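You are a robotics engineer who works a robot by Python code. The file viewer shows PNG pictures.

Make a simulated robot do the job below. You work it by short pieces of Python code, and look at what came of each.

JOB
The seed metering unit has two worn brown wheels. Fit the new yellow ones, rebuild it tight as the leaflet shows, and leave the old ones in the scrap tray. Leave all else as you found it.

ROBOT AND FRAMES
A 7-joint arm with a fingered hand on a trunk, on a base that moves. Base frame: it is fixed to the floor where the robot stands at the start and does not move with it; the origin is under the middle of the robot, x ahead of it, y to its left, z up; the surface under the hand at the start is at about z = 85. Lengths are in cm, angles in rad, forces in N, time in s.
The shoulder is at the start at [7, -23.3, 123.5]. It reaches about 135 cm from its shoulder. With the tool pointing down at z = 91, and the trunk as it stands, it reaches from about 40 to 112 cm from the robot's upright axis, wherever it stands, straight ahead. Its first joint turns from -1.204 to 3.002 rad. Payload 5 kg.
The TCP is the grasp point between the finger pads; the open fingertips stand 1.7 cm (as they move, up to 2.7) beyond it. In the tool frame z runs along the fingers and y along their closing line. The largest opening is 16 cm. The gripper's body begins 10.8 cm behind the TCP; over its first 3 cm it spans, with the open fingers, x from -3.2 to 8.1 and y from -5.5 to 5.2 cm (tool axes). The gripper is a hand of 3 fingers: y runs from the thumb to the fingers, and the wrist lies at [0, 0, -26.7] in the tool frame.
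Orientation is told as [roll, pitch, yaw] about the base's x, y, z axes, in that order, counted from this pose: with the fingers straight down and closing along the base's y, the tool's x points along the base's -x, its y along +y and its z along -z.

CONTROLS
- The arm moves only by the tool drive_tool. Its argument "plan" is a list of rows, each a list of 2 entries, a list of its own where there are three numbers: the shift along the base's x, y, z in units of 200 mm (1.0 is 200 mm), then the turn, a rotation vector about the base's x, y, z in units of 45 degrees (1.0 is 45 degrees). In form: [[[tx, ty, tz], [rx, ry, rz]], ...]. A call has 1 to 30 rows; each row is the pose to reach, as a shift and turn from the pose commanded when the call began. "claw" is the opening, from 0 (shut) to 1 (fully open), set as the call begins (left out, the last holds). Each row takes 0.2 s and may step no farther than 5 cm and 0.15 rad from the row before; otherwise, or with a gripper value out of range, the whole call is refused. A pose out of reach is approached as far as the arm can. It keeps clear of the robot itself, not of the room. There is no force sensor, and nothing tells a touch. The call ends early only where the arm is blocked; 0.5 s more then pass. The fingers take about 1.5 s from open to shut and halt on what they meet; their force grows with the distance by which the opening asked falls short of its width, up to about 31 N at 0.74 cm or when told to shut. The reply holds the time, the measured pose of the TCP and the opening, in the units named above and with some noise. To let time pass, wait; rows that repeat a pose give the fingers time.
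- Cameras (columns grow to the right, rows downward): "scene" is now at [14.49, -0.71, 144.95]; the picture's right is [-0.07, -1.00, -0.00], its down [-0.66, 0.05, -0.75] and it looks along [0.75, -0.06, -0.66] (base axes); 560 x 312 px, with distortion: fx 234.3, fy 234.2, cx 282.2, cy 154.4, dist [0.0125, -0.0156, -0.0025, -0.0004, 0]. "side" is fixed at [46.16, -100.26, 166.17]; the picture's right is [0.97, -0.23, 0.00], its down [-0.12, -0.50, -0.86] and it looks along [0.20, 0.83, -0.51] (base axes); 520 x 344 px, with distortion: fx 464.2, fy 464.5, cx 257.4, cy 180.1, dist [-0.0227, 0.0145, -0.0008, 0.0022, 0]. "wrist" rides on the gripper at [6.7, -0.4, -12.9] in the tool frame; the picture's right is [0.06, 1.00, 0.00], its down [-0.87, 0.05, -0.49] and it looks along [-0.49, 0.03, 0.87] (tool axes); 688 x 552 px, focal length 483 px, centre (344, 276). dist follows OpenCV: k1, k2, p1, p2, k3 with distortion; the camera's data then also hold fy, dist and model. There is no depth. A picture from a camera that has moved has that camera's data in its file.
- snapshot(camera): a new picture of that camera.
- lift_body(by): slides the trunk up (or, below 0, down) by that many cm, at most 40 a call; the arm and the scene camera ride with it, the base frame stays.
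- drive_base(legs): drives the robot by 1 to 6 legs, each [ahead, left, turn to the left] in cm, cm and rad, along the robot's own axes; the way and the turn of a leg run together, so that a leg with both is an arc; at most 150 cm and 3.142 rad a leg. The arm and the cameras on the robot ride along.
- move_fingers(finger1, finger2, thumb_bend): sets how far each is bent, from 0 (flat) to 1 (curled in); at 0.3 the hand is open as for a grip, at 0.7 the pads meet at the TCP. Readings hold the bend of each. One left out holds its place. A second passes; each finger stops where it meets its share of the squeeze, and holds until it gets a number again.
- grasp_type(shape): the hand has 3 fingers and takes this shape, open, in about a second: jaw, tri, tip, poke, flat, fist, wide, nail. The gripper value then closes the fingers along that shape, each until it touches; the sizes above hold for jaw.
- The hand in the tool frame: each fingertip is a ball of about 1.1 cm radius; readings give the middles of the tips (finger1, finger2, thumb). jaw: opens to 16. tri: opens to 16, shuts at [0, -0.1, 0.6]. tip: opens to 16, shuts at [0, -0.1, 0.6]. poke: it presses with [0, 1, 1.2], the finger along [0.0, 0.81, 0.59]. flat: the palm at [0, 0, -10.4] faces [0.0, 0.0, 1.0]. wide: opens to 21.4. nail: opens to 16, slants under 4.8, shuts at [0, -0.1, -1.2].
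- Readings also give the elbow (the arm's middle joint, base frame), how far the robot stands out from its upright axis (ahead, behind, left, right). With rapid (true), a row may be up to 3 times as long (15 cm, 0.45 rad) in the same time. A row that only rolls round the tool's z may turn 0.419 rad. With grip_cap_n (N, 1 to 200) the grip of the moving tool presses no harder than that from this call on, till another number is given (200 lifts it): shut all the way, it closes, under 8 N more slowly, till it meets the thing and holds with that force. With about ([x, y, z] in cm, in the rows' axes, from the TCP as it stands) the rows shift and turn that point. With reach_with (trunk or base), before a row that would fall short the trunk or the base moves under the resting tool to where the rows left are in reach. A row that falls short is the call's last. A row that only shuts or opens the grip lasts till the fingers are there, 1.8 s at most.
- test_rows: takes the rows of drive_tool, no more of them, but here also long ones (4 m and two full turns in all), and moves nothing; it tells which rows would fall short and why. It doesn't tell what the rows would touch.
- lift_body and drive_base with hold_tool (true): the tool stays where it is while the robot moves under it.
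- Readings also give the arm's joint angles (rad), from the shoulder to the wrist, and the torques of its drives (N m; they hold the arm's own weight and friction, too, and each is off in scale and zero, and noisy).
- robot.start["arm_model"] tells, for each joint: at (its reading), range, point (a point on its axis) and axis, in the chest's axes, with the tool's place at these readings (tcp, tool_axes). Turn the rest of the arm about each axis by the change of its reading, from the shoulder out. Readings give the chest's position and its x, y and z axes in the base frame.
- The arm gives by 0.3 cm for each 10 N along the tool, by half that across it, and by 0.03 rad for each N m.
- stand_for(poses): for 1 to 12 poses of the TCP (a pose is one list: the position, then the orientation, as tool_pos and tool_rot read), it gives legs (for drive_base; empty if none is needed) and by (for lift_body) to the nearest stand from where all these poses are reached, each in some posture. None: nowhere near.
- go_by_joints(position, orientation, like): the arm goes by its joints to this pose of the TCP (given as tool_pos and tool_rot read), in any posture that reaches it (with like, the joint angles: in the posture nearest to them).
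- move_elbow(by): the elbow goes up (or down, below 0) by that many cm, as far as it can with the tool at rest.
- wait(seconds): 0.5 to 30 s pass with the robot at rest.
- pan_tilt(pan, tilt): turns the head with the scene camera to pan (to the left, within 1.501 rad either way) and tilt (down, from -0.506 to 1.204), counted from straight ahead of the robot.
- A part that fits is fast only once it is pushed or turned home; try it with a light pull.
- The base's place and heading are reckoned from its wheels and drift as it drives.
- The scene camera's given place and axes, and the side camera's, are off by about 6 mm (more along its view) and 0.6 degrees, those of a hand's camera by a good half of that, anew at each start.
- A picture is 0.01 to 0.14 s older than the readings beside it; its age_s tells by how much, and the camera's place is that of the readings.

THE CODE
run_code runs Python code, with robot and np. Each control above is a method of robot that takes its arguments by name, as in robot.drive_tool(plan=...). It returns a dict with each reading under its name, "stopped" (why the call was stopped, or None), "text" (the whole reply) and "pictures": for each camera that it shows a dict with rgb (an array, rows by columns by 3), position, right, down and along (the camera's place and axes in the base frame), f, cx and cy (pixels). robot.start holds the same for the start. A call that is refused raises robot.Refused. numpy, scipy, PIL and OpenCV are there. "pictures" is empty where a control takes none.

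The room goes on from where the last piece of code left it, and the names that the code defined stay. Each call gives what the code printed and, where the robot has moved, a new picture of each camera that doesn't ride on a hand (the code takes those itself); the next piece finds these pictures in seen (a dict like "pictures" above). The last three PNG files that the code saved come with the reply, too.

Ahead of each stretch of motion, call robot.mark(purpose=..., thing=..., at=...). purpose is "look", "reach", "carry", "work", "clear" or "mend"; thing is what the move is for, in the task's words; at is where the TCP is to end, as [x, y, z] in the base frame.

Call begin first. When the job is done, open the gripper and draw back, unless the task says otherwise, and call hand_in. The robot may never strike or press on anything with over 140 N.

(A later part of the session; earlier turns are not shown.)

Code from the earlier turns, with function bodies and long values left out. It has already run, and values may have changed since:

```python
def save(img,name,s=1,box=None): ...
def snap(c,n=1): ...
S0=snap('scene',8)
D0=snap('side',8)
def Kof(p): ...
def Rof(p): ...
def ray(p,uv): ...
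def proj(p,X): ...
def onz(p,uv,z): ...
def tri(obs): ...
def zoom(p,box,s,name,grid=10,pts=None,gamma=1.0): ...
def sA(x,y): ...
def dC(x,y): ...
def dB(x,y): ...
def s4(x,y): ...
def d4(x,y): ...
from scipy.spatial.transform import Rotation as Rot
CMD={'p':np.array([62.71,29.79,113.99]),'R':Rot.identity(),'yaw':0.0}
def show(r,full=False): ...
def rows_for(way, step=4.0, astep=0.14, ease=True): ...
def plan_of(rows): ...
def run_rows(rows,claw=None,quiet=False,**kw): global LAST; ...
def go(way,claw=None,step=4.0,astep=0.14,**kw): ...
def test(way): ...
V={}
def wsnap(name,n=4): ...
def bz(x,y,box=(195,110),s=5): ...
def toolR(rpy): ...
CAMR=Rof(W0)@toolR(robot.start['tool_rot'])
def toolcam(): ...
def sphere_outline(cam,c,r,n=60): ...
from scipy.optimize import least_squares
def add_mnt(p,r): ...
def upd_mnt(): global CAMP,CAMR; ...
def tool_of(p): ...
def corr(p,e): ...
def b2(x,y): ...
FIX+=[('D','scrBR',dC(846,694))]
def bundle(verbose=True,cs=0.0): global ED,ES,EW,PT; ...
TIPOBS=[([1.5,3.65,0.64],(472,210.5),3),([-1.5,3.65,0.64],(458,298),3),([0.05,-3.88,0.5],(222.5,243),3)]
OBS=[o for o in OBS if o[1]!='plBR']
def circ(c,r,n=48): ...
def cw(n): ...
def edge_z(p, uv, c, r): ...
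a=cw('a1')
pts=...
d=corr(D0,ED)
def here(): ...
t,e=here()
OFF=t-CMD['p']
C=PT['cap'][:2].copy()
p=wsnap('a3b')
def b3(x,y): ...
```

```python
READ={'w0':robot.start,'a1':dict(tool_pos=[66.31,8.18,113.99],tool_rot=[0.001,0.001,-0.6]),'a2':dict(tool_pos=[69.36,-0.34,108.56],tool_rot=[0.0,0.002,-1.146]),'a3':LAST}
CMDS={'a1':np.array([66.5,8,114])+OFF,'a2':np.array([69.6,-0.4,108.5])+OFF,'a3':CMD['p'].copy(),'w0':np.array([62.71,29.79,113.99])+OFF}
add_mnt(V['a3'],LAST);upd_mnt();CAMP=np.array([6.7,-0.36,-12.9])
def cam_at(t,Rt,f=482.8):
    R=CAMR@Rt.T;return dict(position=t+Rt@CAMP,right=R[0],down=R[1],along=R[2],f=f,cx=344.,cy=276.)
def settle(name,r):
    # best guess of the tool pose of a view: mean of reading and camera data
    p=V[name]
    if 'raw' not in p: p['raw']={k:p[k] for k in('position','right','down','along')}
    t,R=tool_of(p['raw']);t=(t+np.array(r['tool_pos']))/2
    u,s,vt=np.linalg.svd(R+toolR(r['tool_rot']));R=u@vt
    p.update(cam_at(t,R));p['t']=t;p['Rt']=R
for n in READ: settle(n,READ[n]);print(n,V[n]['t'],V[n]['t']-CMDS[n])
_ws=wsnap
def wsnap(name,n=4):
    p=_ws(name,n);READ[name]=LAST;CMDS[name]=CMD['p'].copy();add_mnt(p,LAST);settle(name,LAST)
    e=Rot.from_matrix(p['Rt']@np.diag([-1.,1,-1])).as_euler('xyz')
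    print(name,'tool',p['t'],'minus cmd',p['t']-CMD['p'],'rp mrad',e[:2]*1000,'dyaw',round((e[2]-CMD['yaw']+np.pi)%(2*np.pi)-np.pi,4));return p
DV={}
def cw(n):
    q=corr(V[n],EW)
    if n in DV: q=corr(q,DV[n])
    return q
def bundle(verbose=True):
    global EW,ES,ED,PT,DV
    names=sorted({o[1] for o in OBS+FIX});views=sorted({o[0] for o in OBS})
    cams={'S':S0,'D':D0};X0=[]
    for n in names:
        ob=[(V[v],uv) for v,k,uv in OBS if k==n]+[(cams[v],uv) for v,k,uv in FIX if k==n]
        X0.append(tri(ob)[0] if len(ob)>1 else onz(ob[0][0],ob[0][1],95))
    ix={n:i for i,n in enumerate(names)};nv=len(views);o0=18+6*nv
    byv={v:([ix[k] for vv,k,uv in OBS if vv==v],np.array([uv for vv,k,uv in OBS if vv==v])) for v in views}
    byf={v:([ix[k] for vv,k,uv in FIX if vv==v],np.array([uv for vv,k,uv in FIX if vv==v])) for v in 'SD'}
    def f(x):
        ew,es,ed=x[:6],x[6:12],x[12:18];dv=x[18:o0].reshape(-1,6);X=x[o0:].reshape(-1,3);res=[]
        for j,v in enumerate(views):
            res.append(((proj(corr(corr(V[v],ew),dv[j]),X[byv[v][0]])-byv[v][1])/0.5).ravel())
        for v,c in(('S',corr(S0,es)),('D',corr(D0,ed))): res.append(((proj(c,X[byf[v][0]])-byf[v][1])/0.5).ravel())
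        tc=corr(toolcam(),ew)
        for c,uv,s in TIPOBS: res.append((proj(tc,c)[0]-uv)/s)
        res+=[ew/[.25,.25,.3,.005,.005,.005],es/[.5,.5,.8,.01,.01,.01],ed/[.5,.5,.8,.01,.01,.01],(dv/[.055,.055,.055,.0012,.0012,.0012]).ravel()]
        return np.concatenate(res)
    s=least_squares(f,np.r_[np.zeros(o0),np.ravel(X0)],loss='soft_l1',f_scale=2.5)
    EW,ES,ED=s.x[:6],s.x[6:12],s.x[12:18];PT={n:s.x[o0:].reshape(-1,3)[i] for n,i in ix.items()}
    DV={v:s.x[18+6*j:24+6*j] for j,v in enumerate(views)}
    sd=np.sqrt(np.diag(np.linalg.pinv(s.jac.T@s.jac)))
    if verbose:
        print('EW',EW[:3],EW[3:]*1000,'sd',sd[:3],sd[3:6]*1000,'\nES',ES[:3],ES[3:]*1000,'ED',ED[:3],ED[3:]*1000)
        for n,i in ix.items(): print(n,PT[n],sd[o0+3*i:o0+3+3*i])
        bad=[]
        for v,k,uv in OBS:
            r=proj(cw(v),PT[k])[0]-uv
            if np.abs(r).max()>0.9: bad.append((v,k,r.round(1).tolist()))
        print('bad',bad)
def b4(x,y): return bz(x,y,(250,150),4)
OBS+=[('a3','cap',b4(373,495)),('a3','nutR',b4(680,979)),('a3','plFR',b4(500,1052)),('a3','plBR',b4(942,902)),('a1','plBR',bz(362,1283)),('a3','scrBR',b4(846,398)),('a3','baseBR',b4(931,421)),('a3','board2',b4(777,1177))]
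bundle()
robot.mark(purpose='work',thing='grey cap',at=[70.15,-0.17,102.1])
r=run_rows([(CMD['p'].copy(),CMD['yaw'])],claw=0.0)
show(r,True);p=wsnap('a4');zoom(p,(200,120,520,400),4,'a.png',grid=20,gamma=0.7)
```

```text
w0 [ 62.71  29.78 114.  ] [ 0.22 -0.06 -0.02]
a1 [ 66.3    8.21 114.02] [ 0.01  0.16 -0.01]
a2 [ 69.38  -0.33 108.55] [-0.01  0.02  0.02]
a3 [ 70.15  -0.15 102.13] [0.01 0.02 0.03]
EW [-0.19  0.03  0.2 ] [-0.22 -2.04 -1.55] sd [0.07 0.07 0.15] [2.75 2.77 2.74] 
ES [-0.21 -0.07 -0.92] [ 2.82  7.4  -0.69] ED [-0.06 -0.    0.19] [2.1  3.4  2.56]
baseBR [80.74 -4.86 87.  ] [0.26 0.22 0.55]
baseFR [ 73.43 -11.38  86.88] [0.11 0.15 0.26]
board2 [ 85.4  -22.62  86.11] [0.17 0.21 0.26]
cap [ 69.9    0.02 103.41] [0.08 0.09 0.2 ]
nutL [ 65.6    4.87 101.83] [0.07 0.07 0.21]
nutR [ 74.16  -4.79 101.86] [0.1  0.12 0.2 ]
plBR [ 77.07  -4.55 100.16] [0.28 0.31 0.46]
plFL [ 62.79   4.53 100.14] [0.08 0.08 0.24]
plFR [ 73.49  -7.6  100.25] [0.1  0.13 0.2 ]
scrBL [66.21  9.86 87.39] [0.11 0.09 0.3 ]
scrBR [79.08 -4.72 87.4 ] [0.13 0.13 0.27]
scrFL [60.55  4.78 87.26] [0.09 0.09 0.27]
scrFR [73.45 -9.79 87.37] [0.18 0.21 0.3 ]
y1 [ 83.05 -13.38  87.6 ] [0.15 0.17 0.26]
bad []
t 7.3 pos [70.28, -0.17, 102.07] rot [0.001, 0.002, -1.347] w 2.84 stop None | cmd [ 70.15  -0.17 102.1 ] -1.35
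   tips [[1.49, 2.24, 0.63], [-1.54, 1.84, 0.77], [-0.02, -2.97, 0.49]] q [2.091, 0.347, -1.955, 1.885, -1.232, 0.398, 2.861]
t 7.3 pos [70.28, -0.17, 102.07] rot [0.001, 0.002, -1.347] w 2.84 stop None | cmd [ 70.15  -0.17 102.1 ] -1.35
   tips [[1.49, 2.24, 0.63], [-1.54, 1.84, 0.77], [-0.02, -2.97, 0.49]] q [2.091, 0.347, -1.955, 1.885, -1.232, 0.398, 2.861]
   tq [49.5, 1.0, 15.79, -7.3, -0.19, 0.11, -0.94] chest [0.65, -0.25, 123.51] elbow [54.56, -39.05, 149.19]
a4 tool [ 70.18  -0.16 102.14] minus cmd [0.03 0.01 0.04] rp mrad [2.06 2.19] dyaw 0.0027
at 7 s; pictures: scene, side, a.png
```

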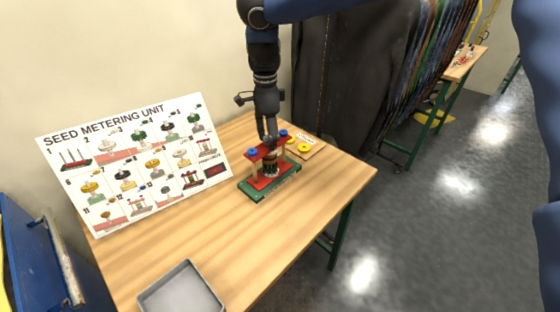

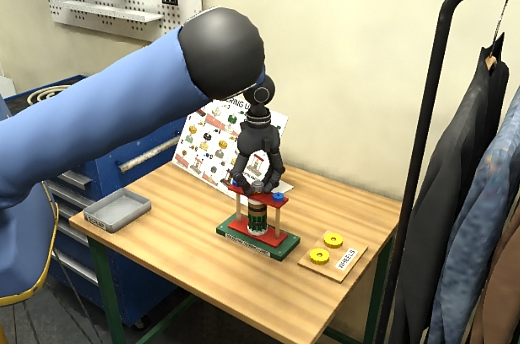

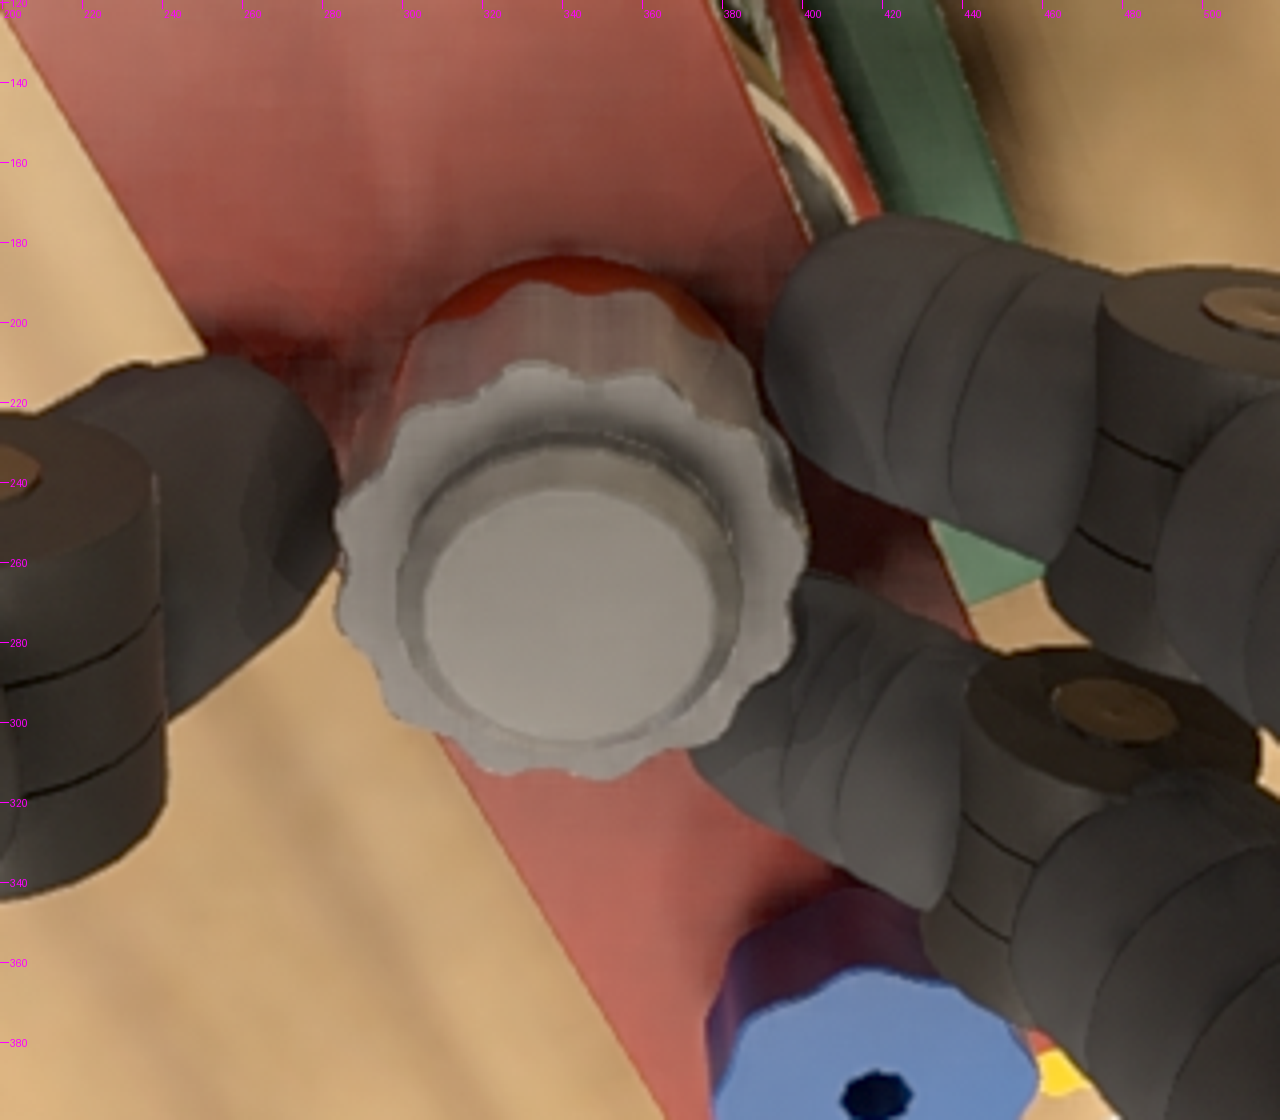

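```python
def tipcircle(r):
    T=np.array(r['fingertips'])[:,:2];A_=2*(T[1:]-T[0]);b=(T[1:]**2).sum(1)-(T[0]**2).sum()
    c=np.linalg.solve(A_,b);return c,np.linalg.norm(T[0]-c)
def t2w(v,yaw): 
    c,s=np.cos(yaw),np.sin(yaw);return np.array([-c*v[0]-s*v[1],-s*v[0]+c*v[1]])
def spin_rows(axis,yaw1,dz=0,da=0.14):
    p0=CMD['p'].copy();y0=CMD['yaw'];d=p0[:2]-axis;n=int(np.ceil(abs(yaw1-y0)/da-1e-9));rows=[]
    for i in range(1,n+1):
        a=(yaw1-y0)*i/n;c,s=np.cos(a),np.sin(a)
        rows.append((np.array([axis[0]+c*d[0]-s*d[1],axis[1]+s*d[0]+c*d[1],p0[2]+dz*i/n]),y0+a))
    return rows
c,R_=tipcircle(LAST);print(c,R_,CMD['p'][:2]+t2w(c,CMD['yaw']))
C=np.array([69.89,0.03])
r=run_rows(spin_rows(C,0.25,0.08),quiet=True);show(r,True)
p=wsnap('a5');save(p['rgb'],'w.png',2)
zoom(snap('side',4),(225,165,295,245),12,'c.png',grid=5)
```

```text
[ 0.27 -0.23] 2.7541853068074333 [69.86  0.05]
t 10.1 pos [70.24, 0.23, 102.02] rot [0.002, 0.003, 0.249] w 2.66 stop None | cmd [ 70.08   0.29 102.18] 0.25
   tips [[1.53, 1.96, 0.54], [-1.47, 1.63, 0.51], [0.02, -2.7, 0.36]] q [2.203, 0.29, -2.11, 1.894, -1.065, 0.468, 1.309]
   tq [49.91, 1.96, 15.58, -11.97, 1.28, -0.57, -0.94] chest [0.62, -0.28, 123.49] elbow [52.0, -36.27, 154.33]
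a5 tool [ 70.27   0.25 102.13] minus cmd [ 0.19 -0.04 -0.05] rp mrad [1.97 3.07] dyaw 0.0006
at 10 s; pictures: scene, side, w.png, c.png
```

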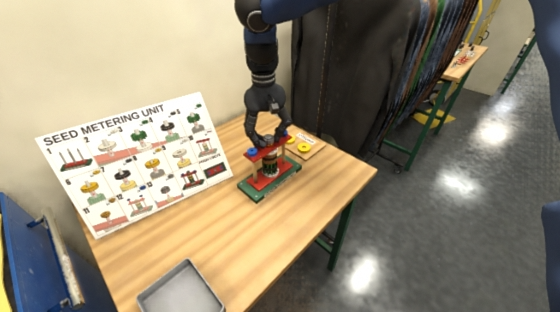

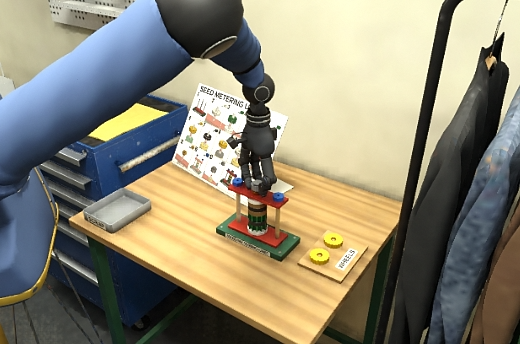

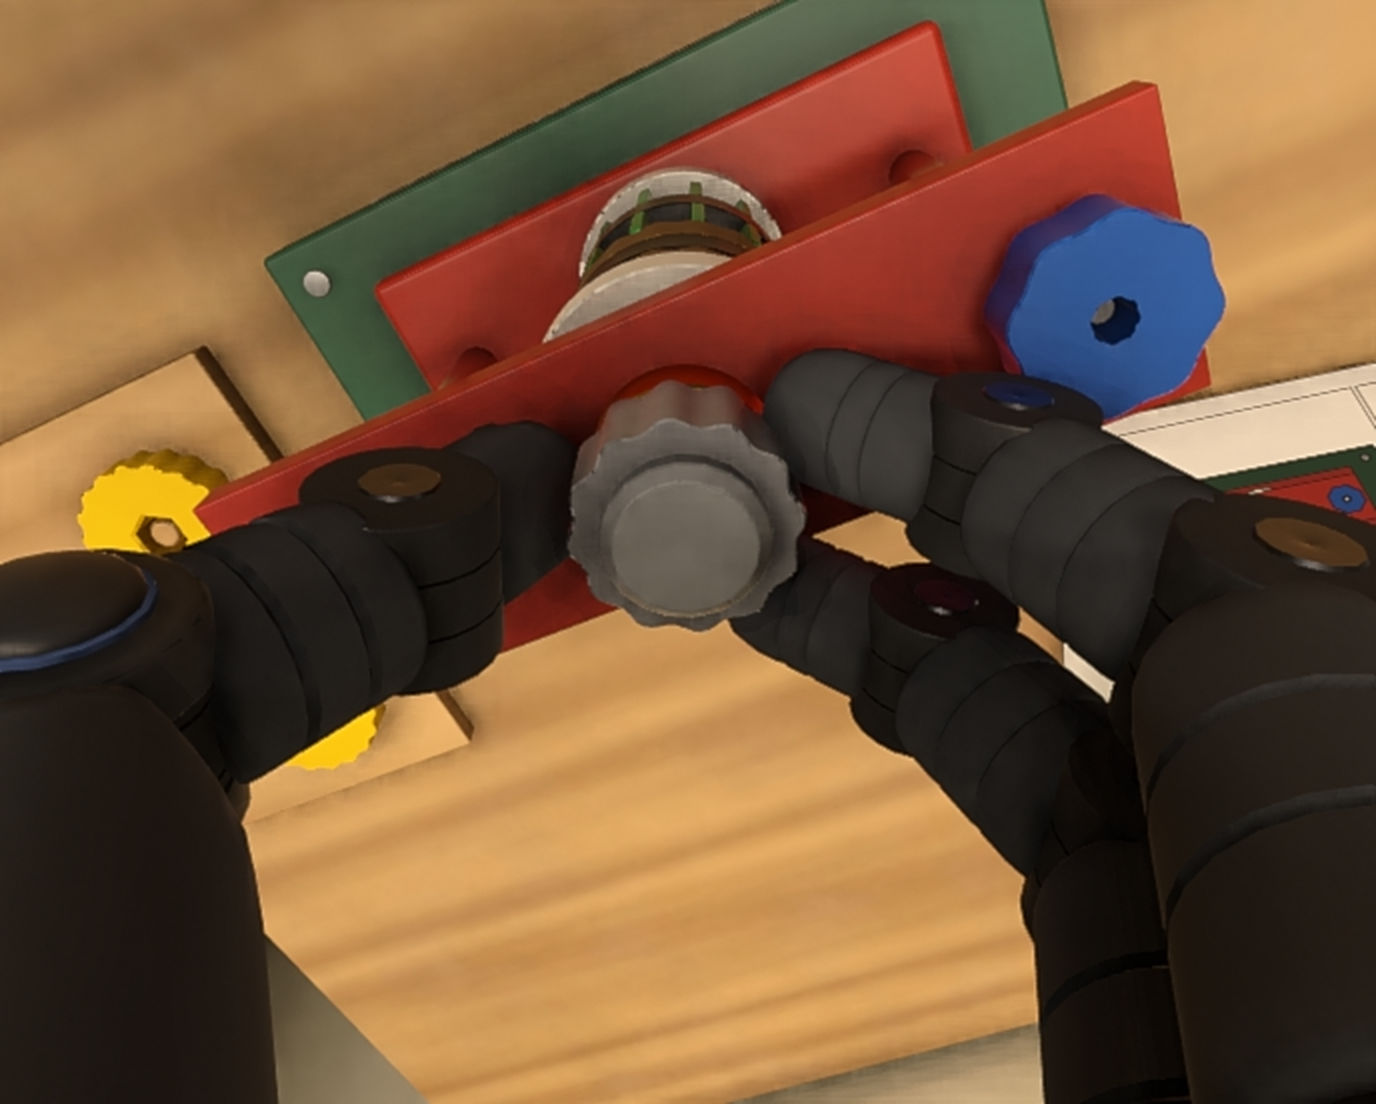

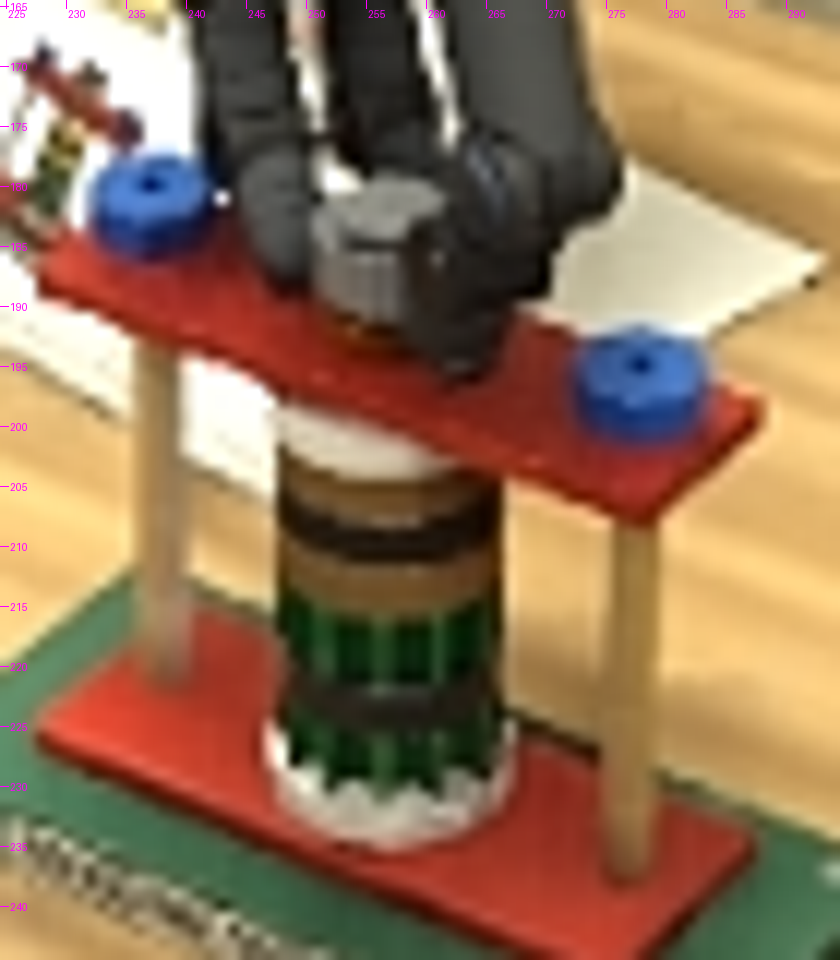

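```python
def h2(x,y): return (x/2-.5,y/2-.5)
OBS+=[('a5','nutL',h2(1115,322)),('a5','plFL',h2(1157,86)),('a5','plBL',h2(1210,384)),('a1','plBL',bz(703,182)),('a5','plFR',h2(196,512)),('a5','scrFR',h2(316,283)),('a5','baseFR',h2(266,262)),('a5','y1',h2(162,532))]
bundle()
print(tipcircle(LAST))
a=cw('a3');b=cw('a5')
print('cap knurl top',edge_z(a,b4(335,243),PT['cap'],1.7),'bottom',edge_z(a,b4(335,165),PT['cap'],1.7),'flange bottom',edge_z(a,b4(365,137),PT['cap'],1.5))
print('nutR top',edge_z(a,b4(675,848),PT['nutR'],1.5),'bottom',edge_z(a,b4(675,770),PT['nutR'],1.5))
im=np.hstack([V['a4']['rgb'][160:330,260:430],V['a5']['rgb'][160:330,260:430]])
zoom(im,(0,0,340,170),4.4,'a.png',grid=20,gamma=0.6)
```

```text
EW [-0.11 -0.    0.16] [ 0.96 -1.37  0.61] sd [0.05 0.06 0.13] [2.15 2.09 2.37] 
ES [-0.29 -0.11 -0.88] [2.6  6.92 0.28] ED [-0.05 -0.07  0.04] [2.21 3.04 2.76]
baseBR [80.81 -4.82 87.01] [0.24 0.19 0.52]
baseFR [ 73.54 -11.33  86.93] [0.08 0.09 0.22]
board2 [ 85.51 -22.6   86.12] [0.14 0.15 0.22]
cap [ 69.97   0.07 103.42] [0.05 0.06 0.15]
nutL [ 65.67   4.9  101.79] [0.05 0.05 0.14]
nutR [ 74.24  -4.74 101.88] [0.07 0.08 0.16]
plBL [ 66.32   7.73 100.12] [0.05 0.05 0.14]
plBR [ 77.16  -4.5  100.16] [0.27 0.3  0.44]
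plFL [ 62.81   4.58 100.2 ] [0.05 0.05 0.14]
plFR [ 73.55  -7.5  100.32] [0.07 0.07 0.14]
scrBL [66.24  9.89 87.44] [0.08 0.07 0.25]
scrBR [79.15 -4.68 87.4 ] [0.1  0.09 0.23]
scrFL [60.6  4.8 87.3] [0.07 0.07 0.2 ]
scrFR [73.56 -9.77 87.39] [0.09 0.09 0.22]
y1 [ 83.12 -13.42  87.49] [0.13 0.11 0.22]
bad []
(array([ 0.25, -0.2 ]), np.float64(2.510810200341151))
cap knurl top 103.07146225617565 bottom 101.54752878342616 flange bottom 100.38905969069256
nutR top 101.87634733006776 bottom 100.7883702856739
at 10 s; pictures: a.png
```

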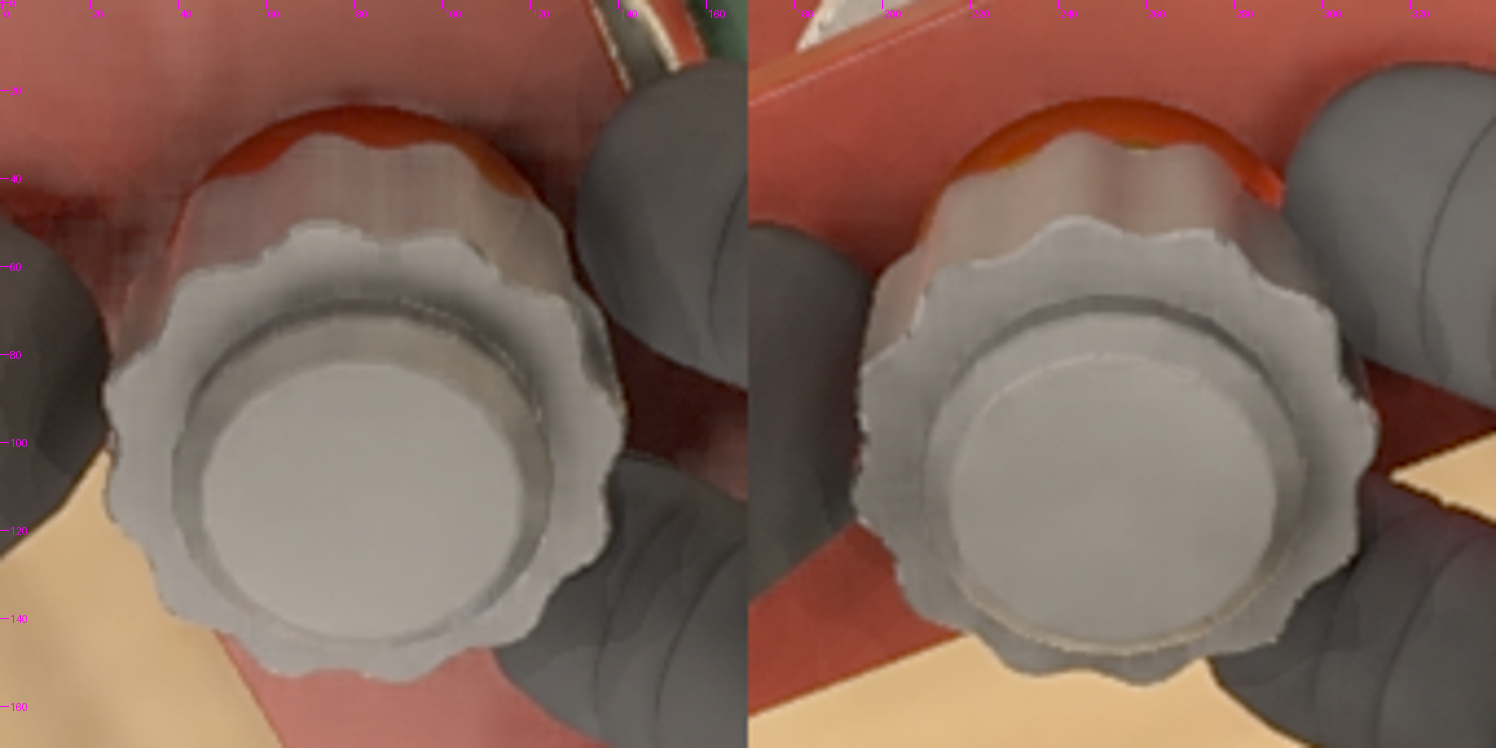

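```python
C=np.array([69.95,0.05])
r=run_rows(spin_rows(C,1.56,0.08),quiet=True);show(r,True)
p=wsnap('a6');save(p['rgb'],'w.png',2)
im=np.hstack([V['a5']['rgb'][160:330,260:430],V['a6']['rgb'][160:330,260:430]])
zoom(im,(0,0,340,170),4.4,'a.png',grid=20,gamma=0.6)
zoom(snap('side',4),(225,165,295,245),12,'c.png',grid=5)
```

```text
t 12.5 pos [69.87, 0.23, 102.4] rot [0.003, -0.001, 1.561] w 2.67 stop None | cmd [ 69.75   0.24 102.26] 1.56
   tips [[1.54, 1.95, 0.64], [-1.47, 1.63, 0.51], [0.03, -2.72, 0.28]] q [2.295, 0.239, -2.232, 1.913, -0.913, 0.513, 0.047]
   tq [49.49, 2.13, 13.05, -10.83, 0.29, -0.48, -0.9] chest [0.64, -0.37, 123.43] elbow [49.94, -33.83, 158.19]
a6 tool [ 69.89   0.29 102.4 ] minus cmd [0.14 0.05 0.14] rp mrad [ 3.47 -1.26] dyaw 0.0013
at 13 s; pictures: scene, side, w.png, a.png, c.png
```

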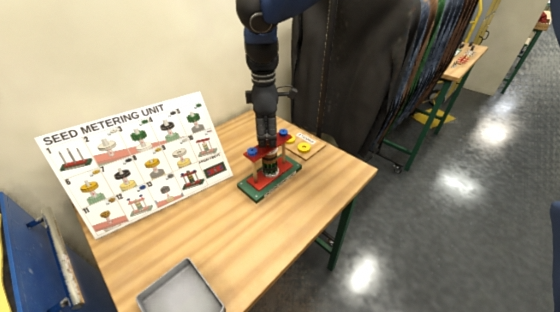

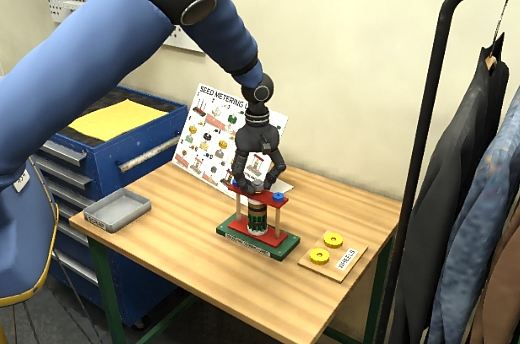

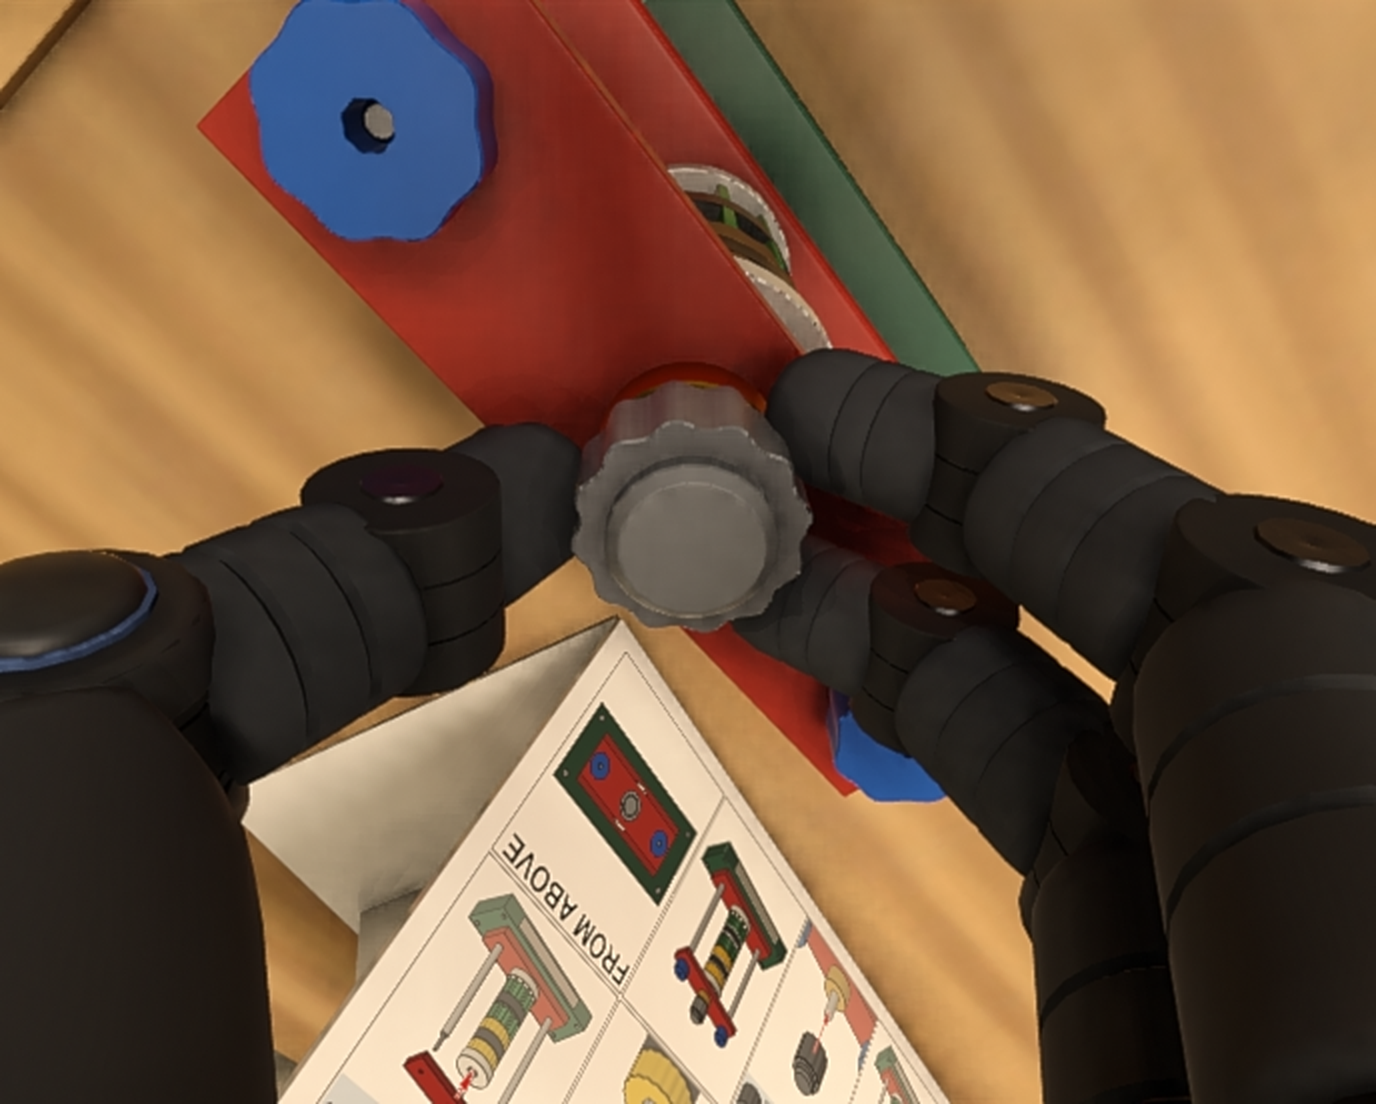

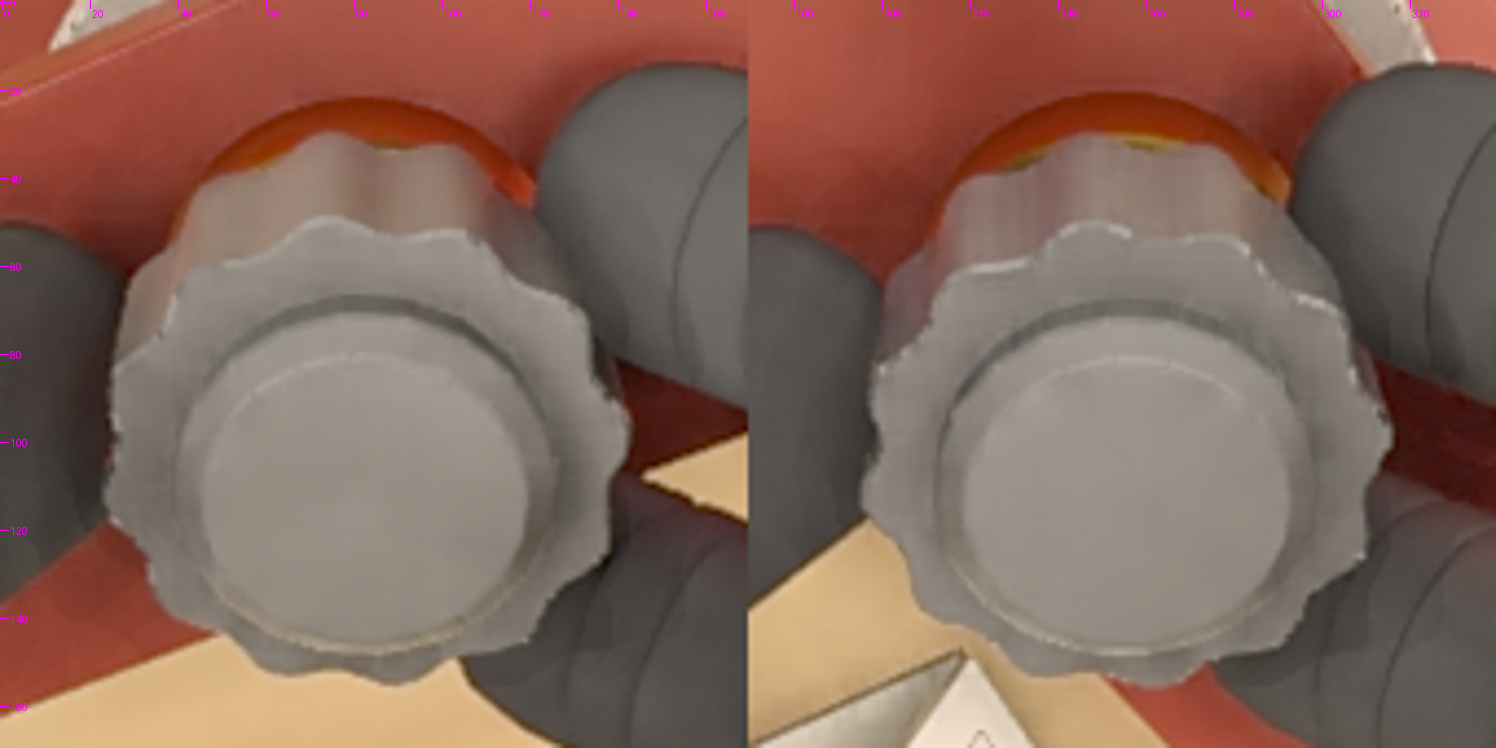

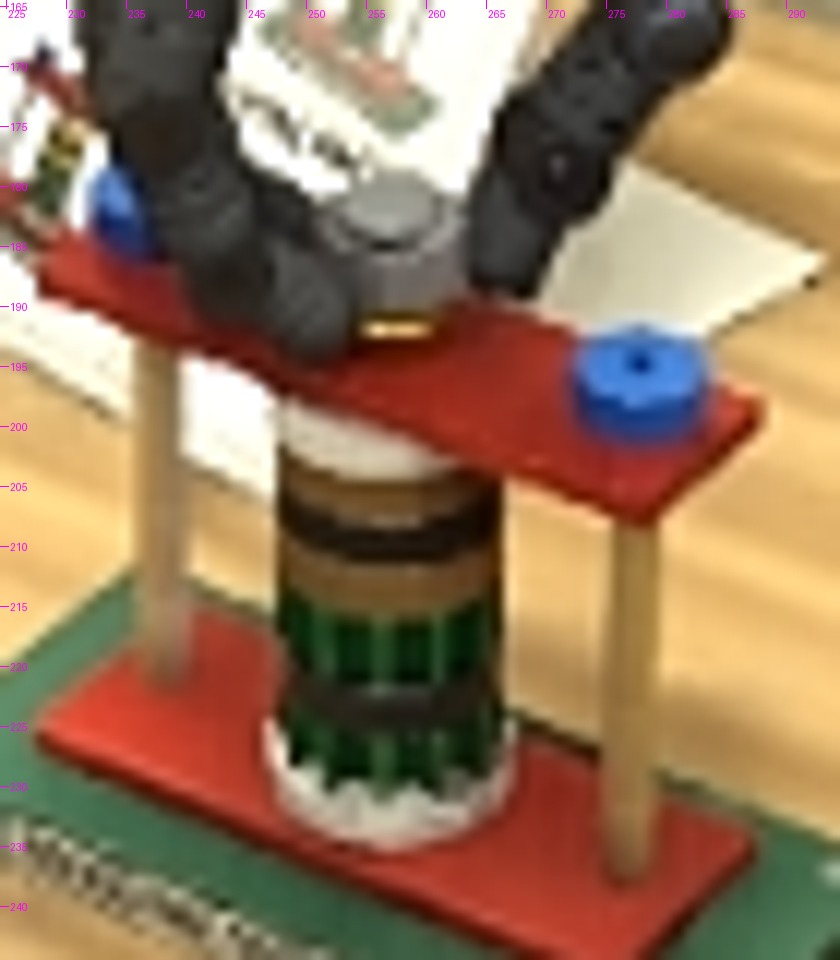

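```python
try:
    r=run_rows(spin_rows(C,4.4,0.4,da=0.29),quiet=True)
except robot.Refused as e:
    print('refused',e)
    r=run_rows(spin_rows(C,4.4,0.4,da=0.145),quiet=True)
show(r,True)
p=wsnap('a7');save(p['rgb'],'w.png',2)
im=np.hstack([V['a6']['rgb'][160:330,260:430],V['a7']['rgb'][160:330,260:430]])
zoom(im,(0,0,340,170),4.4,'a.png',grid=20,gamma=0.6)
```

```text
t 14.9 pos [69.93, -0.19, 102.63] rot [-0.001, 0.003, -1.879] w 2.67 stop None | cmd [ 70.09  -0.19 102.66] 4.4
   tips [[1.51, 1.95, 0.42], [-1.47, 1.63, 0.51], [0.03, -2.72, 0.28]] q [2.328, 0.225, -2.279, 1.916, -0.86, 0.529, -2.786]
   tq [47.43, 4.04, 11.21, -13.24, 0.84, -1.1, -1.07] chest [0.48, -0.26, 123.39] elbow [48.89, -33.2, 159.8]
a7 tool [ 69.94  -0.18 102.73] minus cmd [-0.15  0.01  0.07] rp mrad [-0.1   1.91] dyaw 0.0042
at 15 s; pictures: scene, side, w.png, a.png
```

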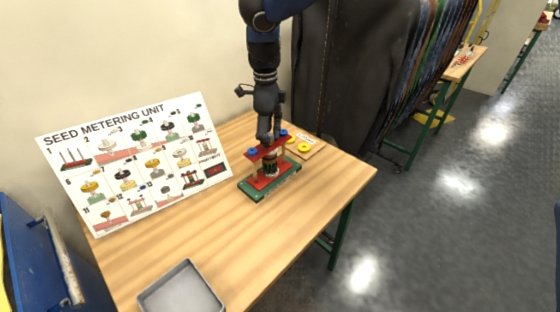

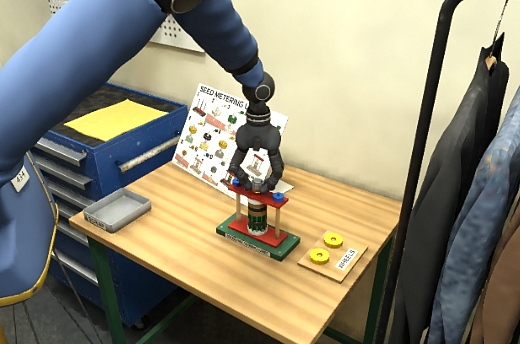

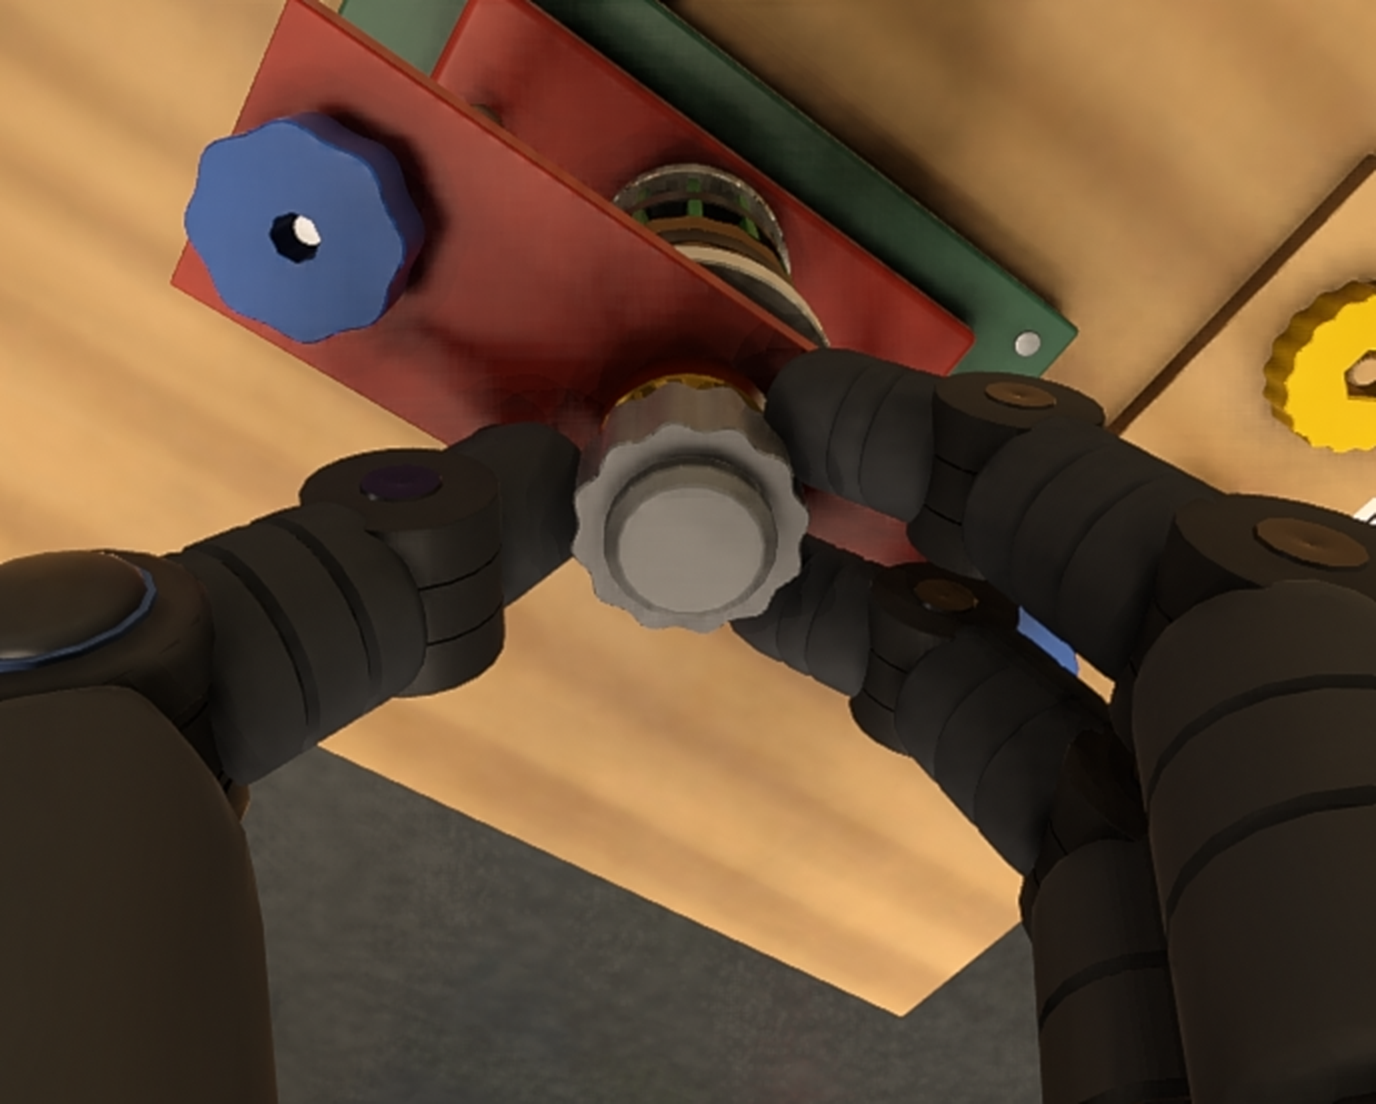

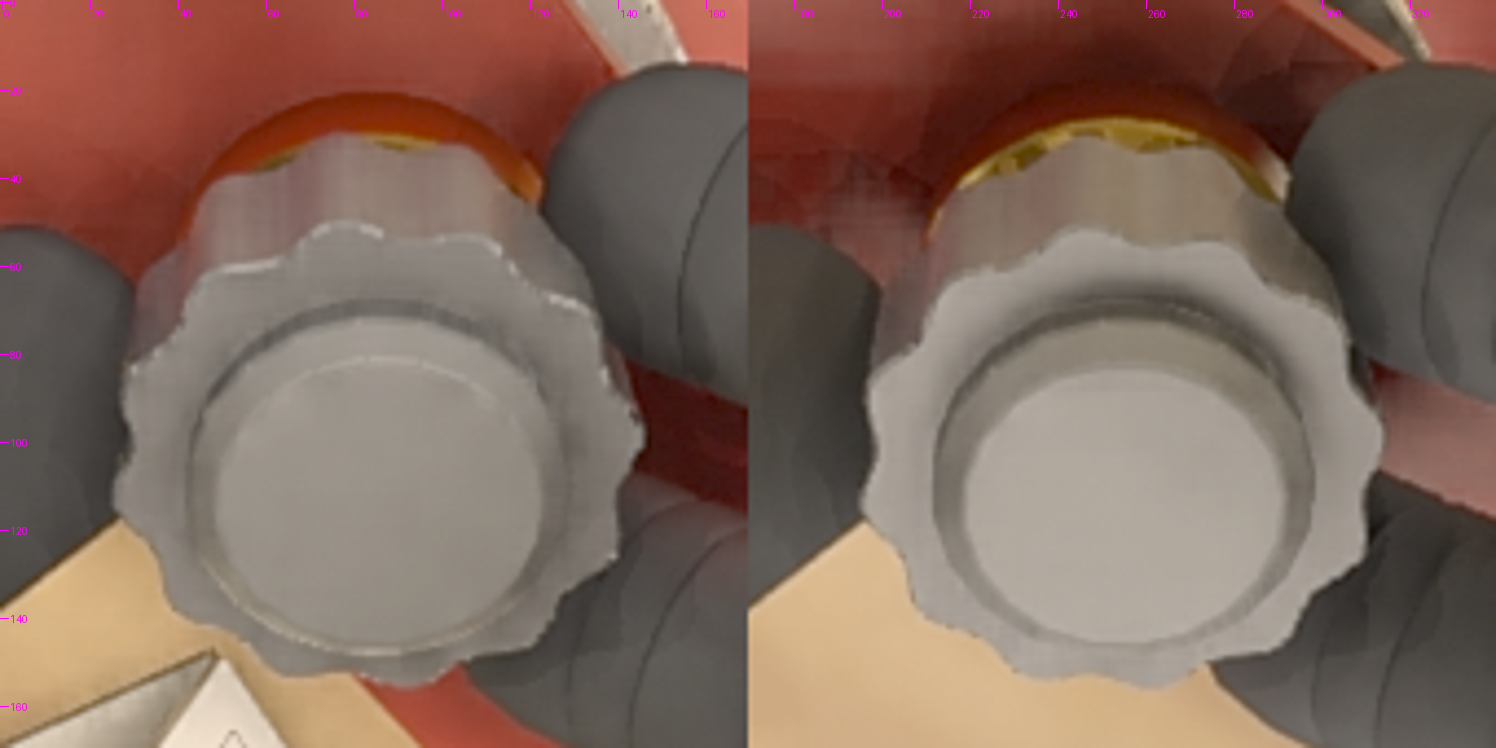

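```python
q=CMD['p'].copy()
r=go([(q[0],q[1],q[2]+0.4,CMD['yaw'])],quiet=True);show(r,True)
p=wsnap('a8')
im=np.hstack([V['a7']['rgb'][160:330,260:430],V['a8']['rgb'][160:330,260:430]])
zoom(im,(0,0,340,170),4.4,'a.png',grid=20,gamma=0.6)
```

```text
t 15.5 pos [70.1, -0.22, 103.13] rot [0.001, 0.005, -1.881] w 2.66 stop None | cmd [ 70.09  -0.19 103.06] 4.4
   tips [[1.51, 1.95, 0.42], [-1.47, 1.63, 0.51], [0.03, -2.72, 0.28]] q [2.334, 0.225, -2.278, 1.915, -0.862, 0.534, -2.786]
   tq [45.48, 3.95, 12.62, -12.77, 0.65, -0.89, -0.72] chest [0.48, -0.26, 123.39] elbow [48.77, -32.99, 159.99]
a8 tool [ 70.07  -0.15 103.14] minus cmd [-0.02  0.03  0.08] rp mrad [1.5  4.22] dyaw 0.002
at 15 s; pictures: scene, side, a.png
```

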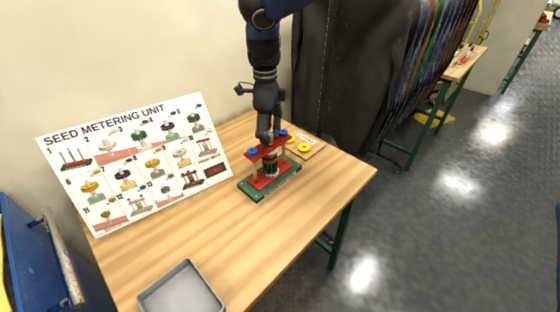

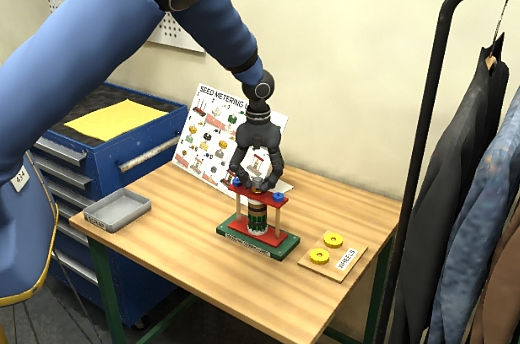

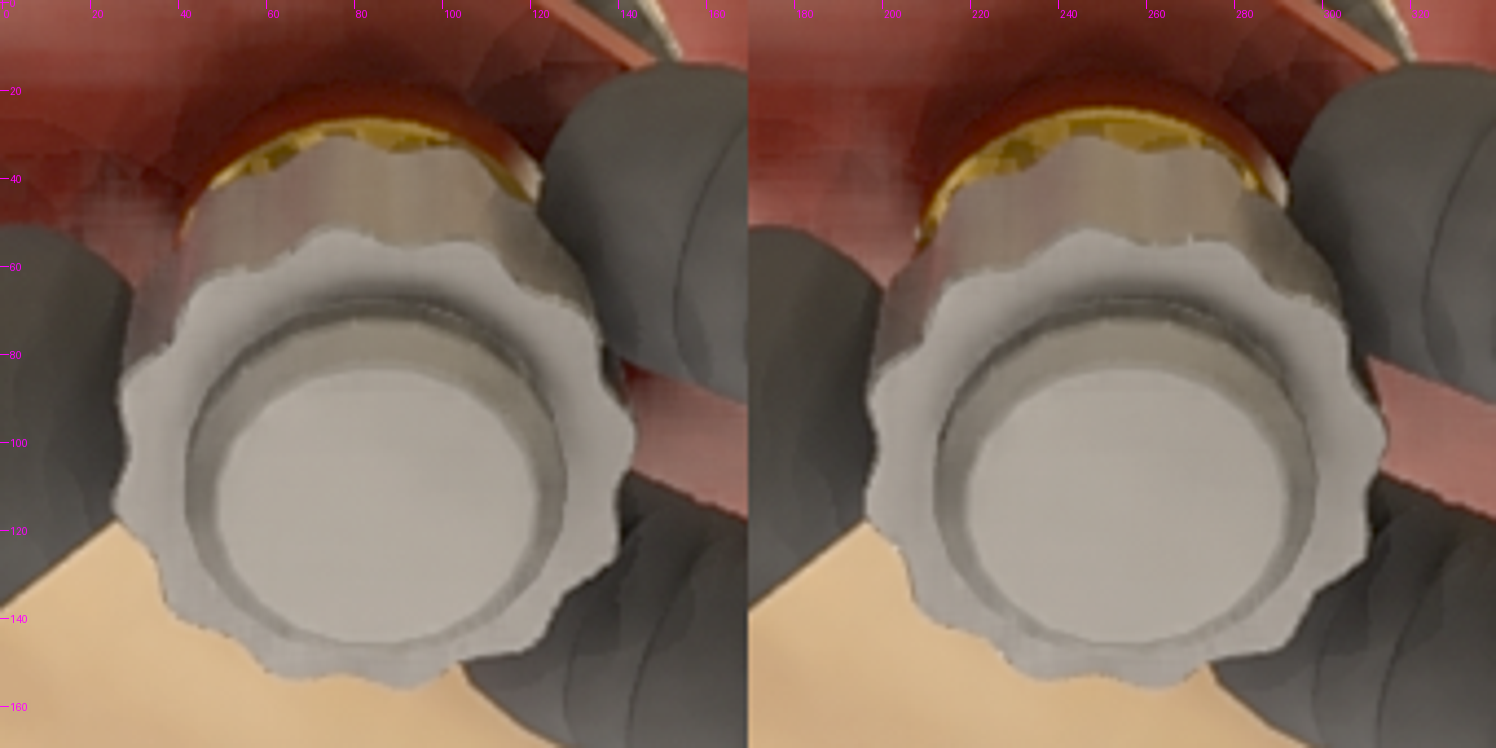

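```python
OBS+=[('a6','nutR',h2(368,125)),('a6','plBR',h2(197,126)),('a6','plBL',h2(842,796)),
('a7','nutL',h2(295,238)),('a7','plFL',h2(171,284)),('a7','scrBR',h2(1027,344)),('a7','baseBR',h2(1078,331)),('a7','tabFR',h2(902,1016)),('a2','tabFR',h2(385,890)),
('a1','tabBR',h2(1063,962)),('a1','leafR',h2(858,244)),('w0','leafR',(228/1.5-.5,286/1.5-.5)),('a6','leafR',h2(620,617))]
FIX+=[('S','tabFR',s4(1432,398)),('S','tabBR',s4(958,148)),('S','leafR',s4(853,425))]
bundle()
print('flange top',edge_z(cw('a8'),(337.2,183.8),PT['cap'],1.5))
zoom(V['a8'],(600,120,688,250),8,'a.png')
```

```text
EW [-0.12 -0.01  0.2 ] [ 1.43 -2.95  0.15] sd [0.04 0.06 0.11] [1.74 1.62 2.21] 
ES [-0.31 -0.14 -0.72] [ 3.05  6.65 -2.75] ED [-0.08 -0.09 -0.14] [2.44 2.59 2.74]
baseBR [80.81 -4.78 87.04] [0.14 0.12 0.34]
baseFR [ 73.57 -11.32  86.88] [0.07 0.08 0.2 ]
board2 [ 85.57 -22.62  86.06] [0.12 0.14 0.2 ]
cap [ 69.98   0.07 103.4 ] [0.04 0.05 0.14]
leafR [71.65 13.26 85.54] [0.05 0.05 0.16]
nutL [ 65.67   4.9  101.86] [0.03 0.03 0.12]
nutR [ 74.26  -4.79 101.8 ] [0.04 0.05 0.12]
plBL [ 66.32   7.72 100.2 ] [0.04 0.04 0.12]
plBR [ 77.14  -4.46 100.19] [0.06 0.05 0.13]
plFL [ 62.82   4.57 100.28] [0.04 0.04 0.12]
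plFR [ 73.56  -7.49 100.31] [0.05 0.06 0.13]
scrBL [66.32  9.87 87.2 ] [0.06 0.06 0.21]
scrBR [79.21 -4.69 87.34] [0.08 0.07 0.2 ]
scrFL [60.65  4.8  87.16] [0.05 0.06 0.18]
scrFR [73.59 -9.75 87.32] [0.08 0.07 0.2 ]
tabBR [123.13   4.52  82.77] [1.94 0.24 1.36]
tabFR [ 71.2  -38.45  85.1 ] [0.12 0.28 0.26]
y1 [ 83.17 -13.42  87.43] [0.11 0.09 0.2 ]
bad []
flange top 101.24978201727087
at 15 s; pictures: a.png
```

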